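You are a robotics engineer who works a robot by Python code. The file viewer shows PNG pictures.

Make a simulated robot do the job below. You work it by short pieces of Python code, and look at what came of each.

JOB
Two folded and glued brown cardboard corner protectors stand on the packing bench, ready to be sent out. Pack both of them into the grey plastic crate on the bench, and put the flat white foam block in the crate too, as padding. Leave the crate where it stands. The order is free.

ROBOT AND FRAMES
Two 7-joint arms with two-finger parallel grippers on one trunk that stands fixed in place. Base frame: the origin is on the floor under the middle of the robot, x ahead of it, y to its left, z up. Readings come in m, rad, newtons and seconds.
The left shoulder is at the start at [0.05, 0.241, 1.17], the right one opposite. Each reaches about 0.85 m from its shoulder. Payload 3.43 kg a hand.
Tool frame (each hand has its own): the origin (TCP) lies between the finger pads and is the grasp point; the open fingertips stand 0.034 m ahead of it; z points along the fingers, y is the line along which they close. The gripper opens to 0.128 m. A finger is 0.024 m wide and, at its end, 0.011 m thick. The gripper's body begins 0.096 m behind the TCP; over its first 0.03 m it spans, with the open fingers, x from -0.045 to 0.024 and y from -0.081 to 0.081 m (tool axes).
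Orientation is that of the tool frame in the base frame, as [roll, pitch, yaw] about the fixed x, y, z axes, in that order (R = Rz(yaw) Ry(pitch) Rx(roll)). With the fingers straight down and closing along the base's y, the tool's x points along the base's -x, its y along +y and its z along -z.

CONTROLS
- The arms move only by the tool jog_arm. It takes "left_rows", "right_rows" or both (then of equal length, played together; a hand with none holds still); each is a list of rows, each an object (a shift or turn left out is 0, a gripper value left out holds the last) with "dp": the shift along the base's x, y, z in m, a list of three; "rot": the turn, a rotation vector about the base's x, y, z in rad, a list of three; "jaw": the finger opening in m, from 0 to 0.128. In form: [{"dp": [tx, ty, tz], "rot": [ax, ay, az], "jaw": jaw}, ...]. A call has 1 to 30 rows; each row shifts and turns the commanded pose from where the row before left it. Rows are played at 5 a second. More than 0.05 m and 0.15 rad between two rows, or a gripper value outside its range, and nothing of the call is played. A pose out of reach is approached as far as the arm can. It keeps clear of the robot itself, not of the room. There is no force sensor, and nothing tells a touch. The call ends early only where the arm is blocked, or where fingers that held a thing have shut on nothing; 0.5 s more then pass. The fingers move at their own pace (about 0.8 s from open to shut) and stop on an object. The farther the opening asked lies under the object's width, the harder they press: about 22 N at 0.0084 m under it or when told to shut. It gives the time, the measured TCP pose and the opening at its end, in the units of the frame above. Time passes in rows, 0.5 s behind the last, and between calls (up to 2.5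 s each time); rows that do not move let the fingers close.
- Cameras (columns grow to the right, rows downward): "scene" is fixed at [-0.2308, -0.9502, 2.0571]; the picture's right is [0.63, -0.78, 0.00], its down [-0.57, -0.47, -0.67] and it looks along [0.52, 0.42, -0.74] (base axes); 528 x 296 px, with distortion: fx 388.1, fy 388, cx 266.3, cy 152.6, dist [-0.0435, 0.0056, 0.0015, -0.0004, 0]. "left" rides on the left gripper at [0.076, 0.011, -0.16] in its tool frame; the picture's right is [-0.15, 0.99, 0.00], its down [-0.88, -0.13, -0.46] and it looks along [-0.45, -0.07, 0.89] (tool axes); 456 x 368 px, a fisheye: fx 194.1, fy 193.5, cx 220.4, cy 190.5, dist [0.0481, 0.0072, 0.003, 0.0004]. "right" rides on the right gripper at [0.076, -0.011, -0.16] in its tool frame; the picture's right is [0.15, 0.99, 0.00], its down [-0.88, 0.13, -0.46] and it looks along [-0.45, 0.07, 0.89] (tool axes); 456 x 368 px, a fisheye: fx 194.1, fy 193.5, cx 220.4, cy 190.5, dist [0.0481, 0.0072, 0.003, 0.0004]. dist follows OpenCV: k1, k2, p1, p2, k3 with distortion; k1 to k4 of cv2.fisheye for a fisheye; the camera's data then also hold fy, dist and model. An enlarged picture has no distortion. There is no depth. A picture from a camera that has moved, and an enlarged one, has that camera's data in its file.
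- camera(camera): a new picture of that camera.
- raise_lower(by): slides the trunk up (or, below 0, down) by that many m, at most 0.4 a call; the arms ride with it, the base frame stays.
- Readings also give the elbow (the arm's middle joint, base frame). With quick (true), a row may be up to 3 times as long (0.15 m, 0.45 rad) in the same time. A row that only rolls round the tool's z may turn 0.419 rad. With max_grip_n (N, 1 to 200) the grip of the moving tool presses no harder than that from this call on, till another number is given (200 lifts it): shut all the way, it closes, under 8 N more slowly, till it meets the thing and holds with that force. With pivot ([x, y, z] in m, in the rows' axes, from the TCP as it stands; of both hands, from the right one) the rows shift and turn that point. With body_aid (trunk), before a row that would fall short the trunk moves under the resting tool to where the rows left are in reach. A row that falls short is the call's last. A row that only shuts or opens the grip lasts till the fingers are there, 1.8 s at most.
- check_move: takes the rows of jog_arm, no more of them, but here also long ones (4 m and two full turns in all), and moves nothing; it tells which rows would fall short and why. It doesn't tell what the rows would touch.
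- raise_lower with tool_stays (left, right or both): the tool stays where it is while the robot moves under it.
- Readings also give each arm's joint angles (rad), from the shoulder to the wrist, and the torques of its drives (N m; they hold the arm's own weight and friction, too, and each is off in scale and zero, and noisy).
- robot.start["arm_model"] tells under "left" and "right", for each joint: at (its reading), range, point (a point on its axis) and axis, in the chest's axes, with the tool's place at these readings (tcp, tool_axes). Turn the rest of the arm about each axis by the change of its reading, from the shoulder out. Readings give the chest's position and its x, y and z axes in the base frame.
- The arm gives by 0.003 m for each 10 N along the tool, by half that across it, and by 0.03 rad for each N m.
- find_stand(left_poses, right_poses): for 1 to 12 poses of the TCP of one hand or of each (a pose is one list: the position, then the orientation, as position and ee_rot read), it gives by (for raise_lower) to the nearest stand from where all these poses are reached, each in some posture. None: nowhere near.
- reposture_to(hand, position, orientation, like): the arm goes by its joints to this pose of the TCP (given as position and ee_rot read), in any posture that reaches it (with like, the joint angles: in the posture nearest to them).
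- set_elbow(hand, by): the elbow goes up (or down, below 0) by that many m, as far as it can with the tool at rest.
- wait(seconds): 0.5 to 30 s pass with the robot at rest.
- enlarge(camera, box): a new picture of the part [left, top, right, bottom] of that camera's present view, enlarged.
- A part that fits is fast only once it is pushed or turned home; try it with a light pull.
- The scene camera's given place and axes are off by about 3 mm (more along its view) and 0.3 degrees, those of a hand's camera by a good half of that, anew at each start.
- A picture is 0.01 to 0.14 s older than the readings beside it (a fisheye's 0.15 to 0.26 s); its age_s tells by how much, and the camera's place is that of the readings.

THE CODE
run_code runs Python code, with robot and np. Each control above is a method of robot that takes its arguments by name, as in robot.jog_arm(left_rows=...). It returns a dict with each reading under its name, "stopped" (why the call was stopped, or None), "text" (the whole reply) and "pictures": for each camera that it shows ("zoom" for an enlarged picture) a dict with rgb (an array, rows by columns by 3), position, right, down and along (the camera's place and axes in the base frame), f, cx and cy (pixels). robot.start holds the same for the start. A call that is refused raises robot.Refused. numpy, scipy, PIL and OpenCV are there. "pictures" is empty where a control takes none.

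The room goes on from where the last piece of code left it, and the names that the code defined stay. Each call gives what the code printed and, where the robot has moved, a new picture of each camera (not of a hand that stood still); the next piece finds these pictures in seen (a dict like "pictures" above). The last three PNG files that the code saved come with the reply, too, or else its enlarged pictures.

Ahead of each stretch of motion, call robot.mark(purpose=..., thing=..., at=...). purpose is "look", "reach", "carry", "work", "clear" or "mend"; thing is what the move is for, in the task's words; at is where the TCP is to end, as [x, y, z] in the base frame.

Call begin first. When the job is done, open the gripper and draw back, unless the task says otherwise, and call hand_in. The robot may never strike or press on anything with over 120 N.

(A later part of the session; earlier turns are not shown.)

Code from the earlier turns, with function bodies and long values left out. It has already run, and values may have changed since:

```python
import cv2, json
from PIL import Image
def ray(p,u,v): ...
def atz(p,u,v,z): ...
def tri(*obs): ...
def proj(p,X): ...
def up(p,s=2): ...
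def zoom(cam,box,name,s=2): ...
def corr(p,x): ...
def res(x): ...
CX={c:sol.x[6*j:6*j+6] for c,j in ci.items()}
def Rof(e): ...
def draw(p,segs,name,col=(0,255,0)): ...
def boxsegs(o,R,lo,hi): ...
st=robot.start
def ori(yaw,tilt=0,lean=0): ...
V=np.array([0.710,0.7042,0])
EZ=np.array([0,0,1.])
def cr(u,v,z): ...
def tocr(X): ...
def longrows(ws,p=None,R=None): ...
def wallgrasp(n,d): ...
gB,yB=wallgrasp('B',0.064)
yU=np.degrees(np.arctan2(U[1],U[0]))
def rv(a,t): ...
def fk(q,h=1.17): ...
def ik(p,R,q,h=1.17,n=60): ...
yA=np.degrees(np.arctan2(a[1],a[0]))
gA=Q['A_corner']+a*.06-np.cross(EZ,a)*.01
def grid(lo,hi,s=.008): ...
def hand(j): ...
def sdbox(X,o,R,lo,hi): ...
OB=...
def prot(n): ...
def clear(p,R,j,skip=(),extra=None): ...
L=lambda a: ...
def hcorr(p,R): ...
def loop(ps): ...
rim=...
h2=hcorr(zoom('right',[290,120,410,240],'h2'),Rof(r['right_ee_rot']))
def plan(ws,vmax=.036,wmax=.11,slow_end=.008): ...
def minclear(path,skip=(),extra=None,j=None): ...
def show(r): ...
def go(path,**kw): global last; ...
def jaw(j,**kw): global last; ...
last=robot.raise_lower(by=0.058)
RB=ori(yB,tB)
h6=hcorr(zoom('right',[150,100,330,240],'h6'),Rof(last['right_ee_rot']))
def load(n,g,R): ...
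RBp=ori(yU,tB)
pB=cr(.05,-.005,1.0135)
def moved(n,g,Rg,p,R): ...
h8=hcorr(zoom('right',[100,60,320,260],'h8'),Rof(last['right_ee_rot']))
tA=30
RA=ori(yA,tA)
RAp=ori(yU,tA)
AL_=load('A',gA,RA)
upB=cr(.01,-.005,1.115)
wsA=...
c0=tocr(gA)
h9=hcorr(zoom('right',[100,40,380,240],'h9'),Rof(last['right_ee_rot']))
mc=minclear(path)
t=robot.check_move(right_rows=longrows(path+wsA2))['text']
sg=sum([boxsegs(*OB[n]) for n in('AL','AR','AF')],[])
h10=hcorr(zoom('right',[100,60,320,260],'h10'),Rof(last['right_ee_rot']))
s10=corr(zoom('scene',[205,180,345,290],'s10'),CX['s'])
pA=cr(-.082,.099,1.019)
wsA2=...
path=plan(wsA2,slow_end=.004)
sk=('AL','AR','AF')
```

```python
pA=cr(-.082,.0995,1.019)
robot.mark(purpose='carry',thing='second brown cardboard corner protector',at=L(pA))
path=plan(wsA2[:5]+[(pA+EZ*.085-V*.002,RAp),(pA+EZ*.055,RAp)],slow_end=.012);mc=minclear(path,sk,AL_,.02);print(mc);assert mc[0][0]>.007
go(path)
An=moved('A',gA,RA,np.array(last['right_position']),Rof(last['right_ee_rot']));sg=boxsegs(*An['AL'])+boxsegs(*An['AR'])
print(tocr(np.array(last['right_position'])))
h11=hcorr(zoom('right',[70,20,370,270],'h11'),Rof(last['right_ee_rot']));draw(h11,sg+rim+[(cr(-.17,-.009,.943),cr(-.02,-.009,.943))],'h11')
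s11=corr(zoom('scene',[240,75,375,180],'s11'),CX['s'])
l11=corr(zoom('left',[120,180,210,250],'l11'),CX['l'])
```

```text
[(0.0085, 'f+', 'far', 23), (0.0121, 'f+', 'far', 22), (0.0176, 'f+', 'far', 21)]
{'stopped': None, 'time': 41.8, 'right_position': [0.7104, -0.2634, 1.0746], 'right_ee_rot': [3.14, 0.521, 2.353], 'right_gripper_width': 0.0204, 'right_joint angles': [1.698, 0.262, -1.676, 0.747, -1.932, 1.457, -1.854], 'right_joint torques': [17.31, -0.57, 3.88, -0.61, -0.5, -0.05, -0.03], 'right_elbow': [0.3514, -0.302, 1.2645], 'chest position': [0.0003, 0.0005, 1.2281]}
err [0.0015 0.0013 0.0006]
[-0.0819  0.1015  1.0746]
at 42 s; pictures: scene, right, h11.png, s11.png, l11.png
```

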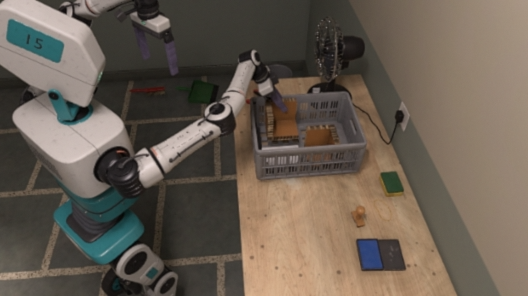

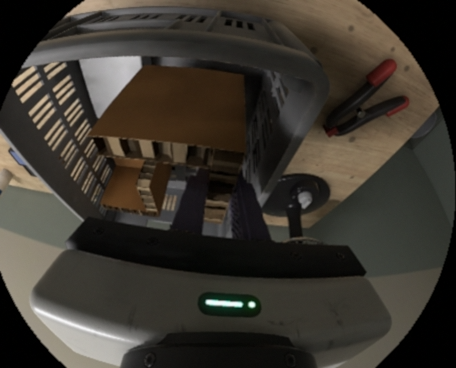

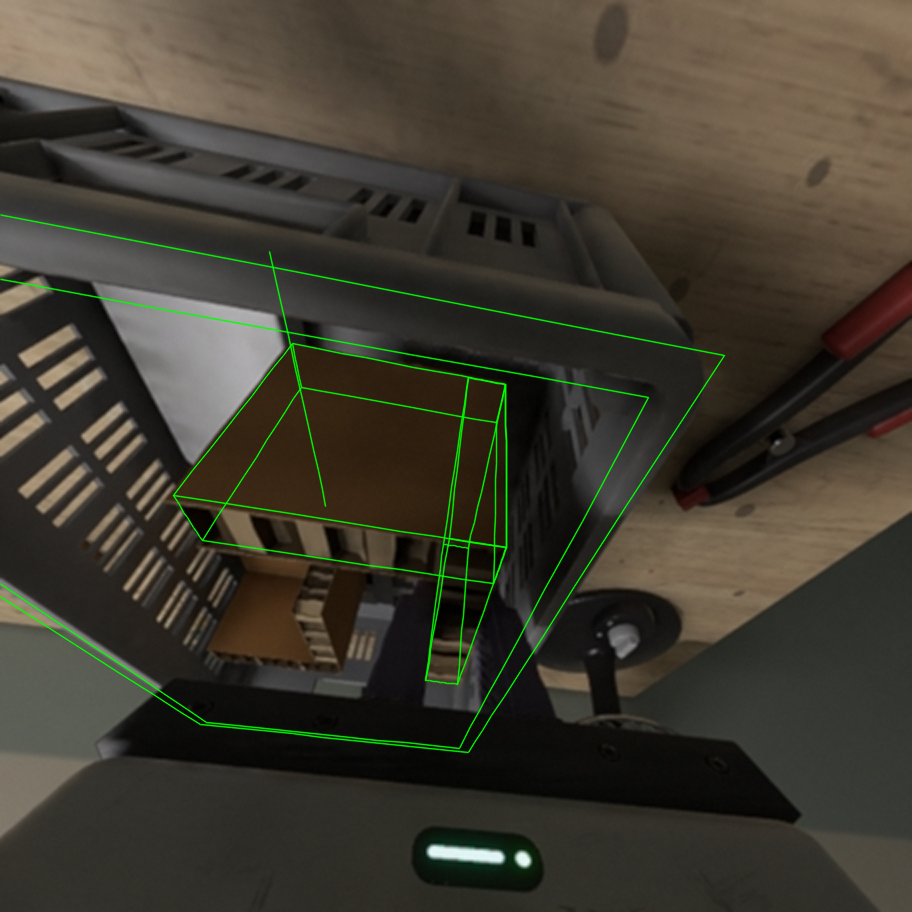

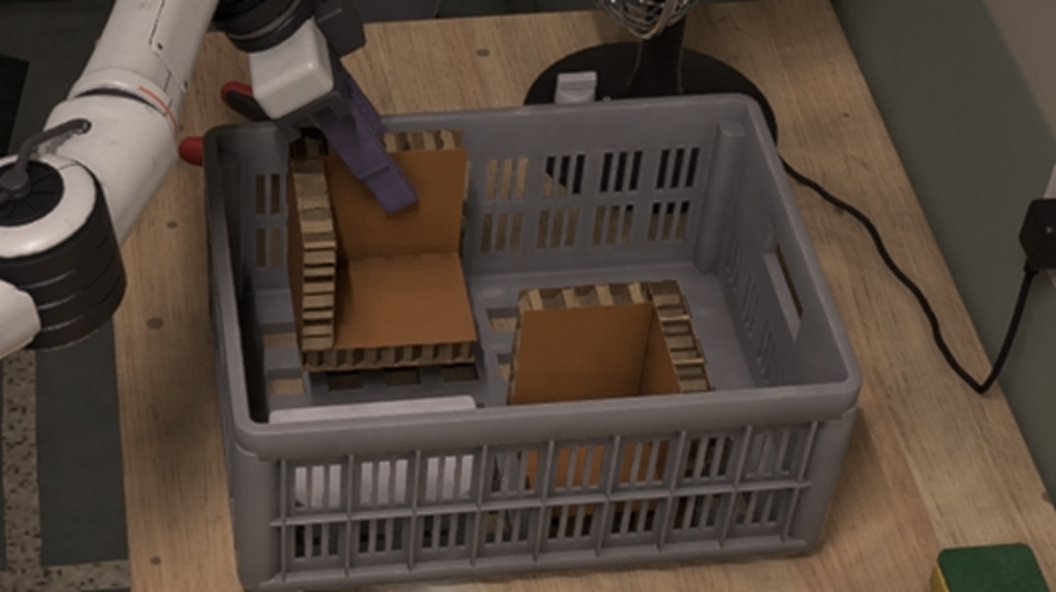

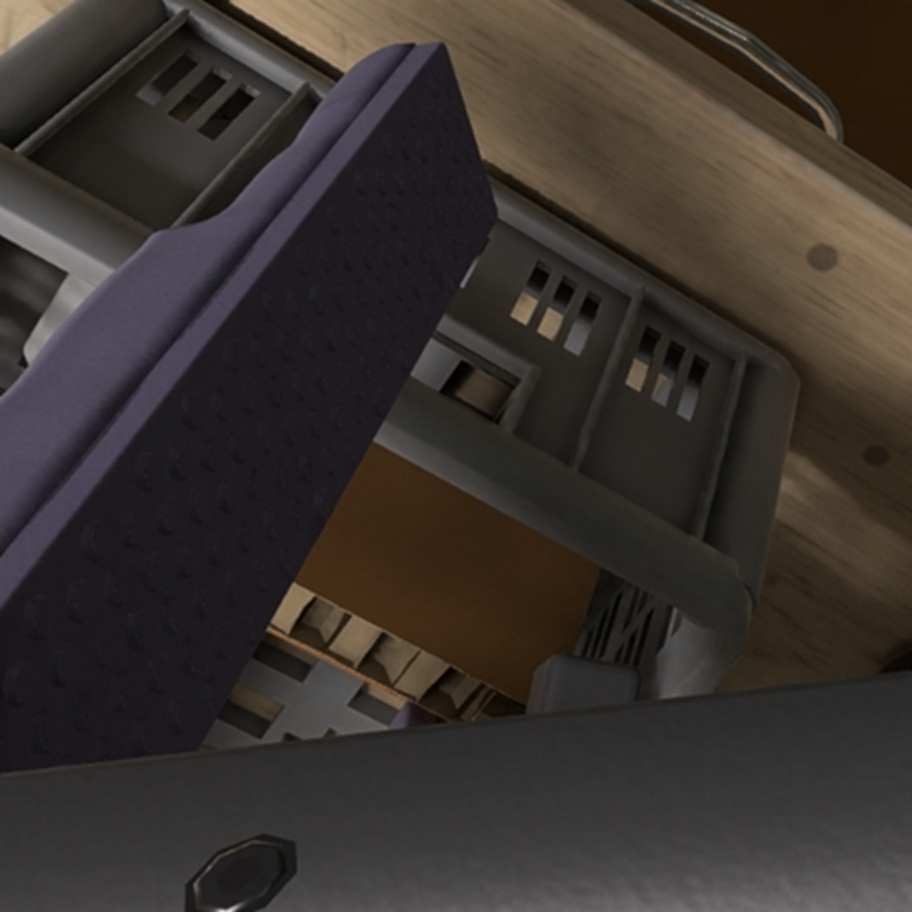

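```python
pA=cr(-.082,.098,1.0185)
path=plan([(pA,RAp)],slow_end=.004);print(minclear(path,sk,AL_,.02));go(path)
print(tocr(np.array(last['right_position'])))
h12=hcorr(zoom('right',[90,30,330,260],'h12'),Rof(last['right_ee_rot']))
s12=corr(zoom('scene',[240,85,375,180],'s12'),CX['s']);draw(s12,rim,'s12')
```

```text
[(0.0055, 'load', 'foam', 4), (0.0057, 'load', 'foam', 3), (0.0059, 'load', 'foam', 2)]
{'stopped': None, 'time': 43.0, 'right_position': [0.7085, -0.2652, 1.0192], 'right_ee_rot': [3.14, 0.521, 2.353], 'right_gripper_width': 0.0204, 'right_joint angles': [1.613, 0.281, -1.703, 0.784, -1.963, 1.379, -1.792], 'right_joint torques': [17.36, -0.18, 3.53, -0.48, -0.65, -0.09, 0.03], 'right_elbow': [0.3537, -0.3042, 1.2368], 'chest position': [0.0004, 0.0005, 1.228]}
err [0.0007 0.0006 0.0007]
[-0.0819  0.0989  1.0192]
at 43 s; pictures: scene, right, h12.png, s12.png
```

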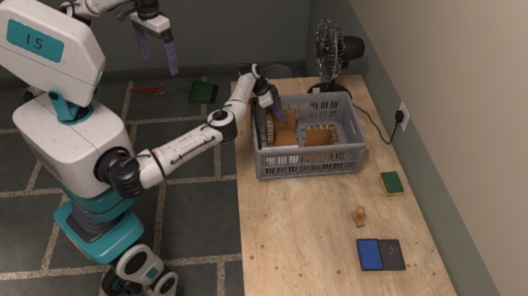

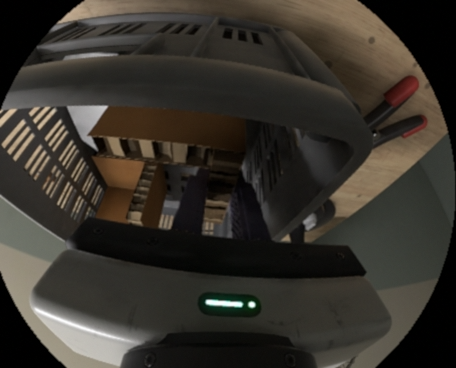

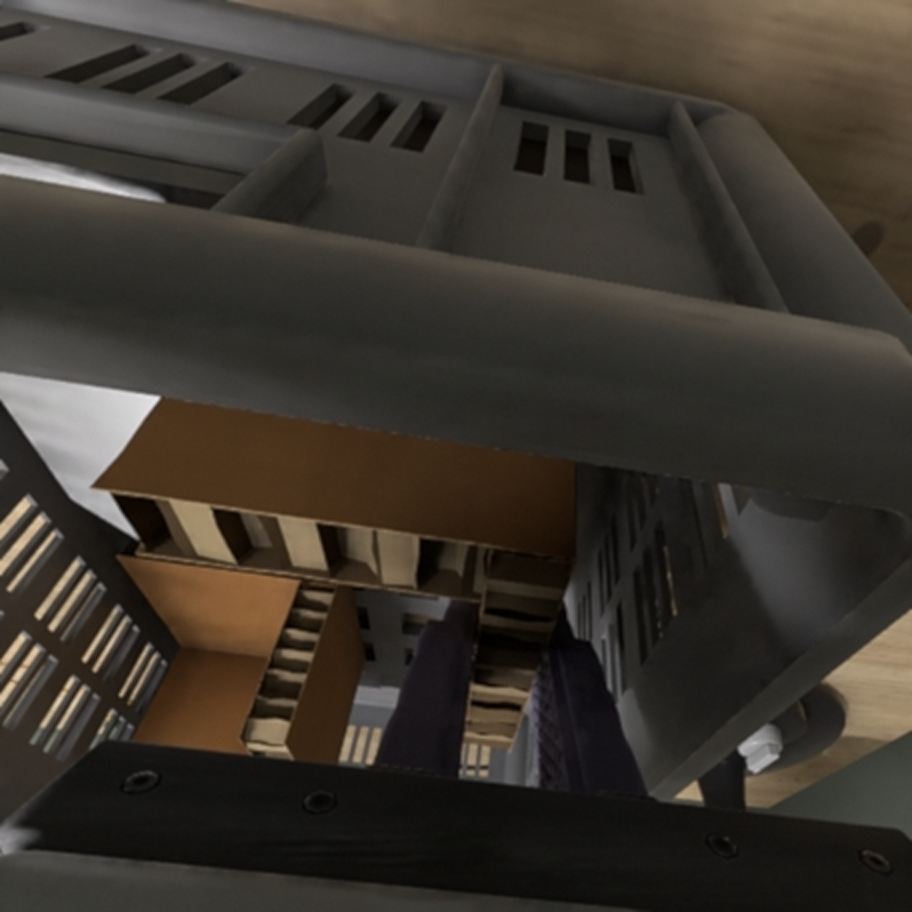

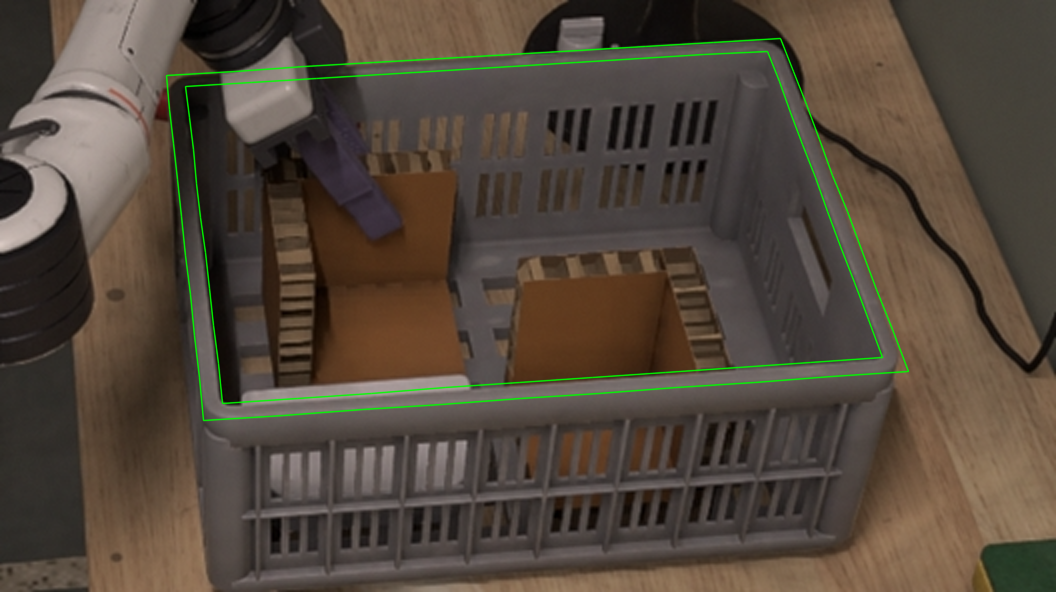

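```python
OB.update(moved('A',gA,RA,pA,RAp))
end=cr(-.12,-.02,1.21)
robot.mark(purpose='clear',thing='second brown cardboard corner protector',at=L(end))
jaw(0.030)
path=plan([(pA+EZ*.11,RAp,.030),(cr(-.09,.07,1.175),ori(yU,26),.08),(end,ori(yU,18),.128)]);print(minclear(path))
go(path)
h13=hcorr(zoom('right',[110,30,340,240],'h13'),Rof(last['right_ee_rot']))
s13=corr(zoom('scene',[240,85,375,180],'s13'),CX['s']);draw(s13,rim,'s13')
a=robot.camera(camera='scene')['pictures']['scene']['rgb'];b=st['pictures']['scene']['rgb']
Image.fromarray(cv2.resize(np.hstack([b[:,210:470],a[:,210:470]]),None,fx=2,fy=2,interpolation=cv2.INTER_CUBIC)).save('cmp.png')
```

```text
{'stopped': None, 'time': 43.8, 'right_position': [0.7084, -0.2653, 1.0191], 'right_ee_rot': [3.14, 0.521, 2.353], 'right_gripper_width': 0.0297, 'right_joint angles': [1.613, 0.281, -1.703, 0.784, -1.963, 1.379, -1.792], 'right_joint torques': [17.66, 0.0, 3.82, -0.59, -0.53, -0.11, -0.02], 'right_elbow': [0.3537, -0.3042, 1.2368], 'chest position': [0.0003, 0.0005, 1.228]}
[(0.0039, 'f-', 'AR', 0), (0.0039, 'f-', 'AR', 1), (0.005, 'f+', 'far', 2)]
{'stopped': None, 'time': 46.6, 'right_position': [0.596, -0.3209, 1.2101], 'right_ee_rot': [-3.14, 0.315, 2.355], 'right_gripper_width': 0.1267, 'right_joint angles': [1.951, 0.604, -1.543, 1.124, -1.703, 1.838, -1.894], 'right_joint torques': [14.77, -1.17, 4.85, -0.18, -0.22, -0.02, 0.05], 'right_elbow': [0.2971, -0.4001, 1.3281], 'chest position': [0.0003, 0.0004, 1.228]}
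err [-0.0013  0.001   0.0001]
at 47 s; pictures: scene, right, h13.png, s13.png, cmp.png
```

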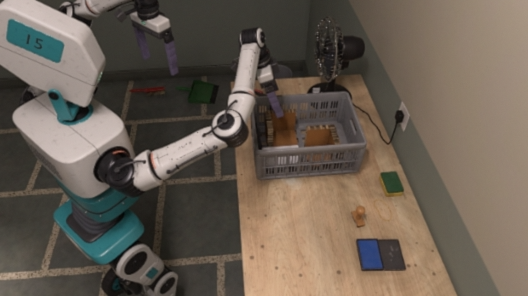

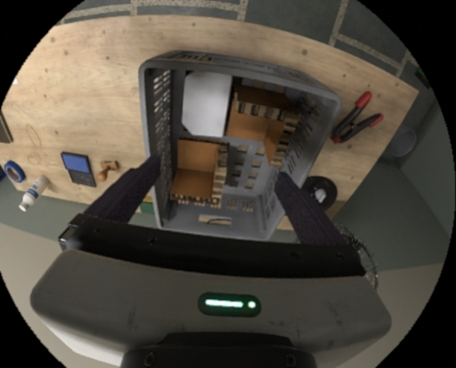

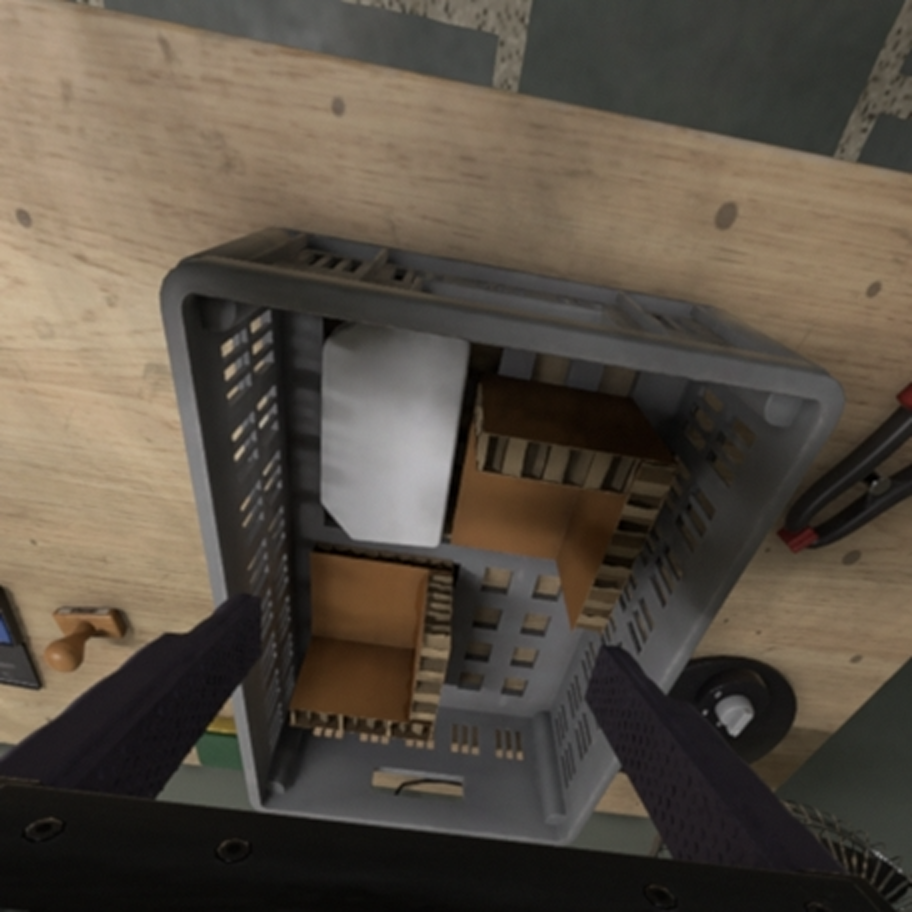

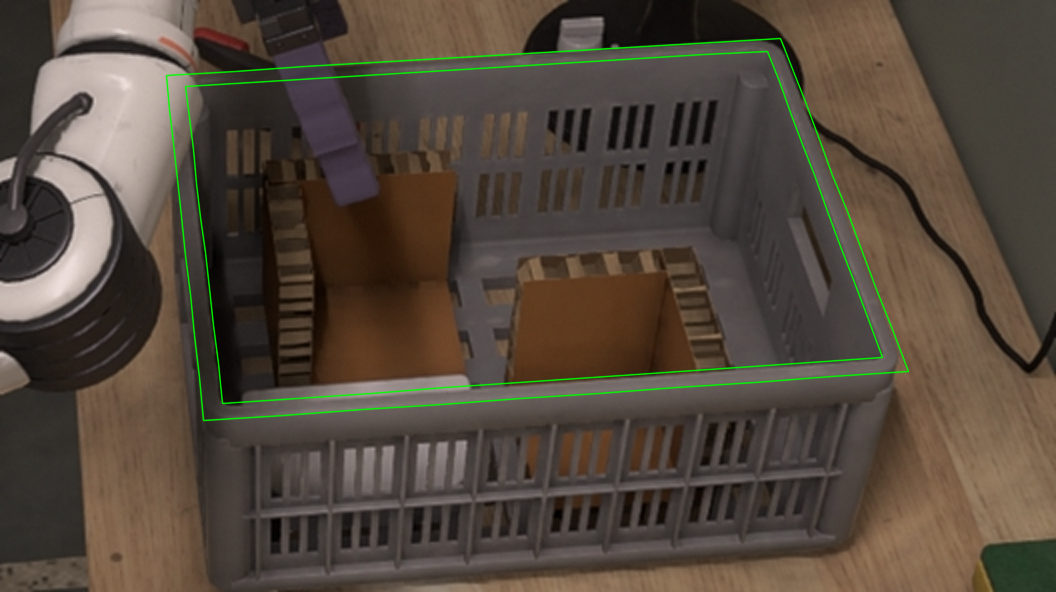

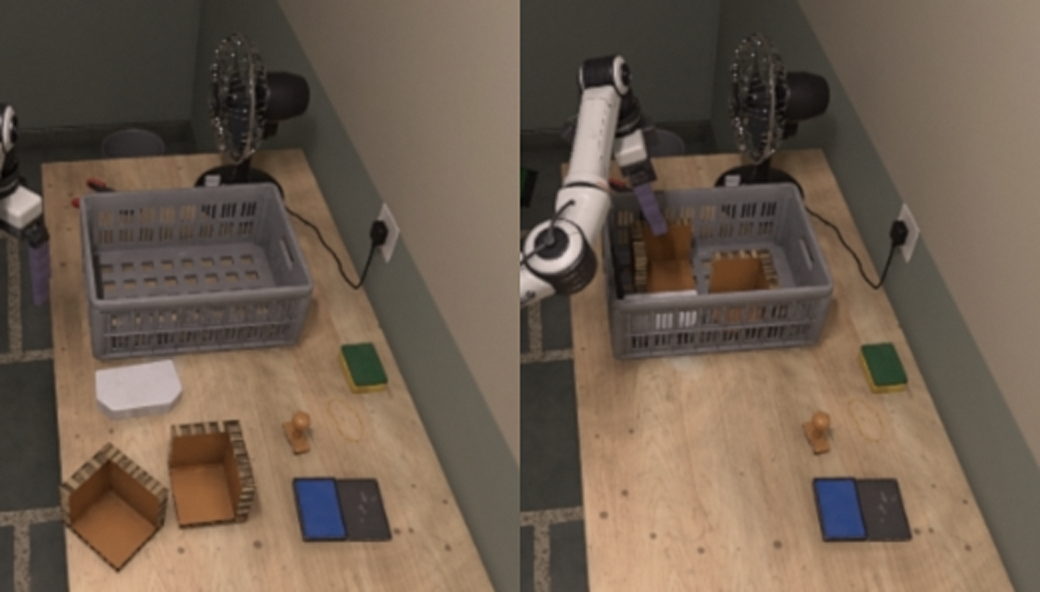

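Request:
hand_in()

```text
Handed in.
```

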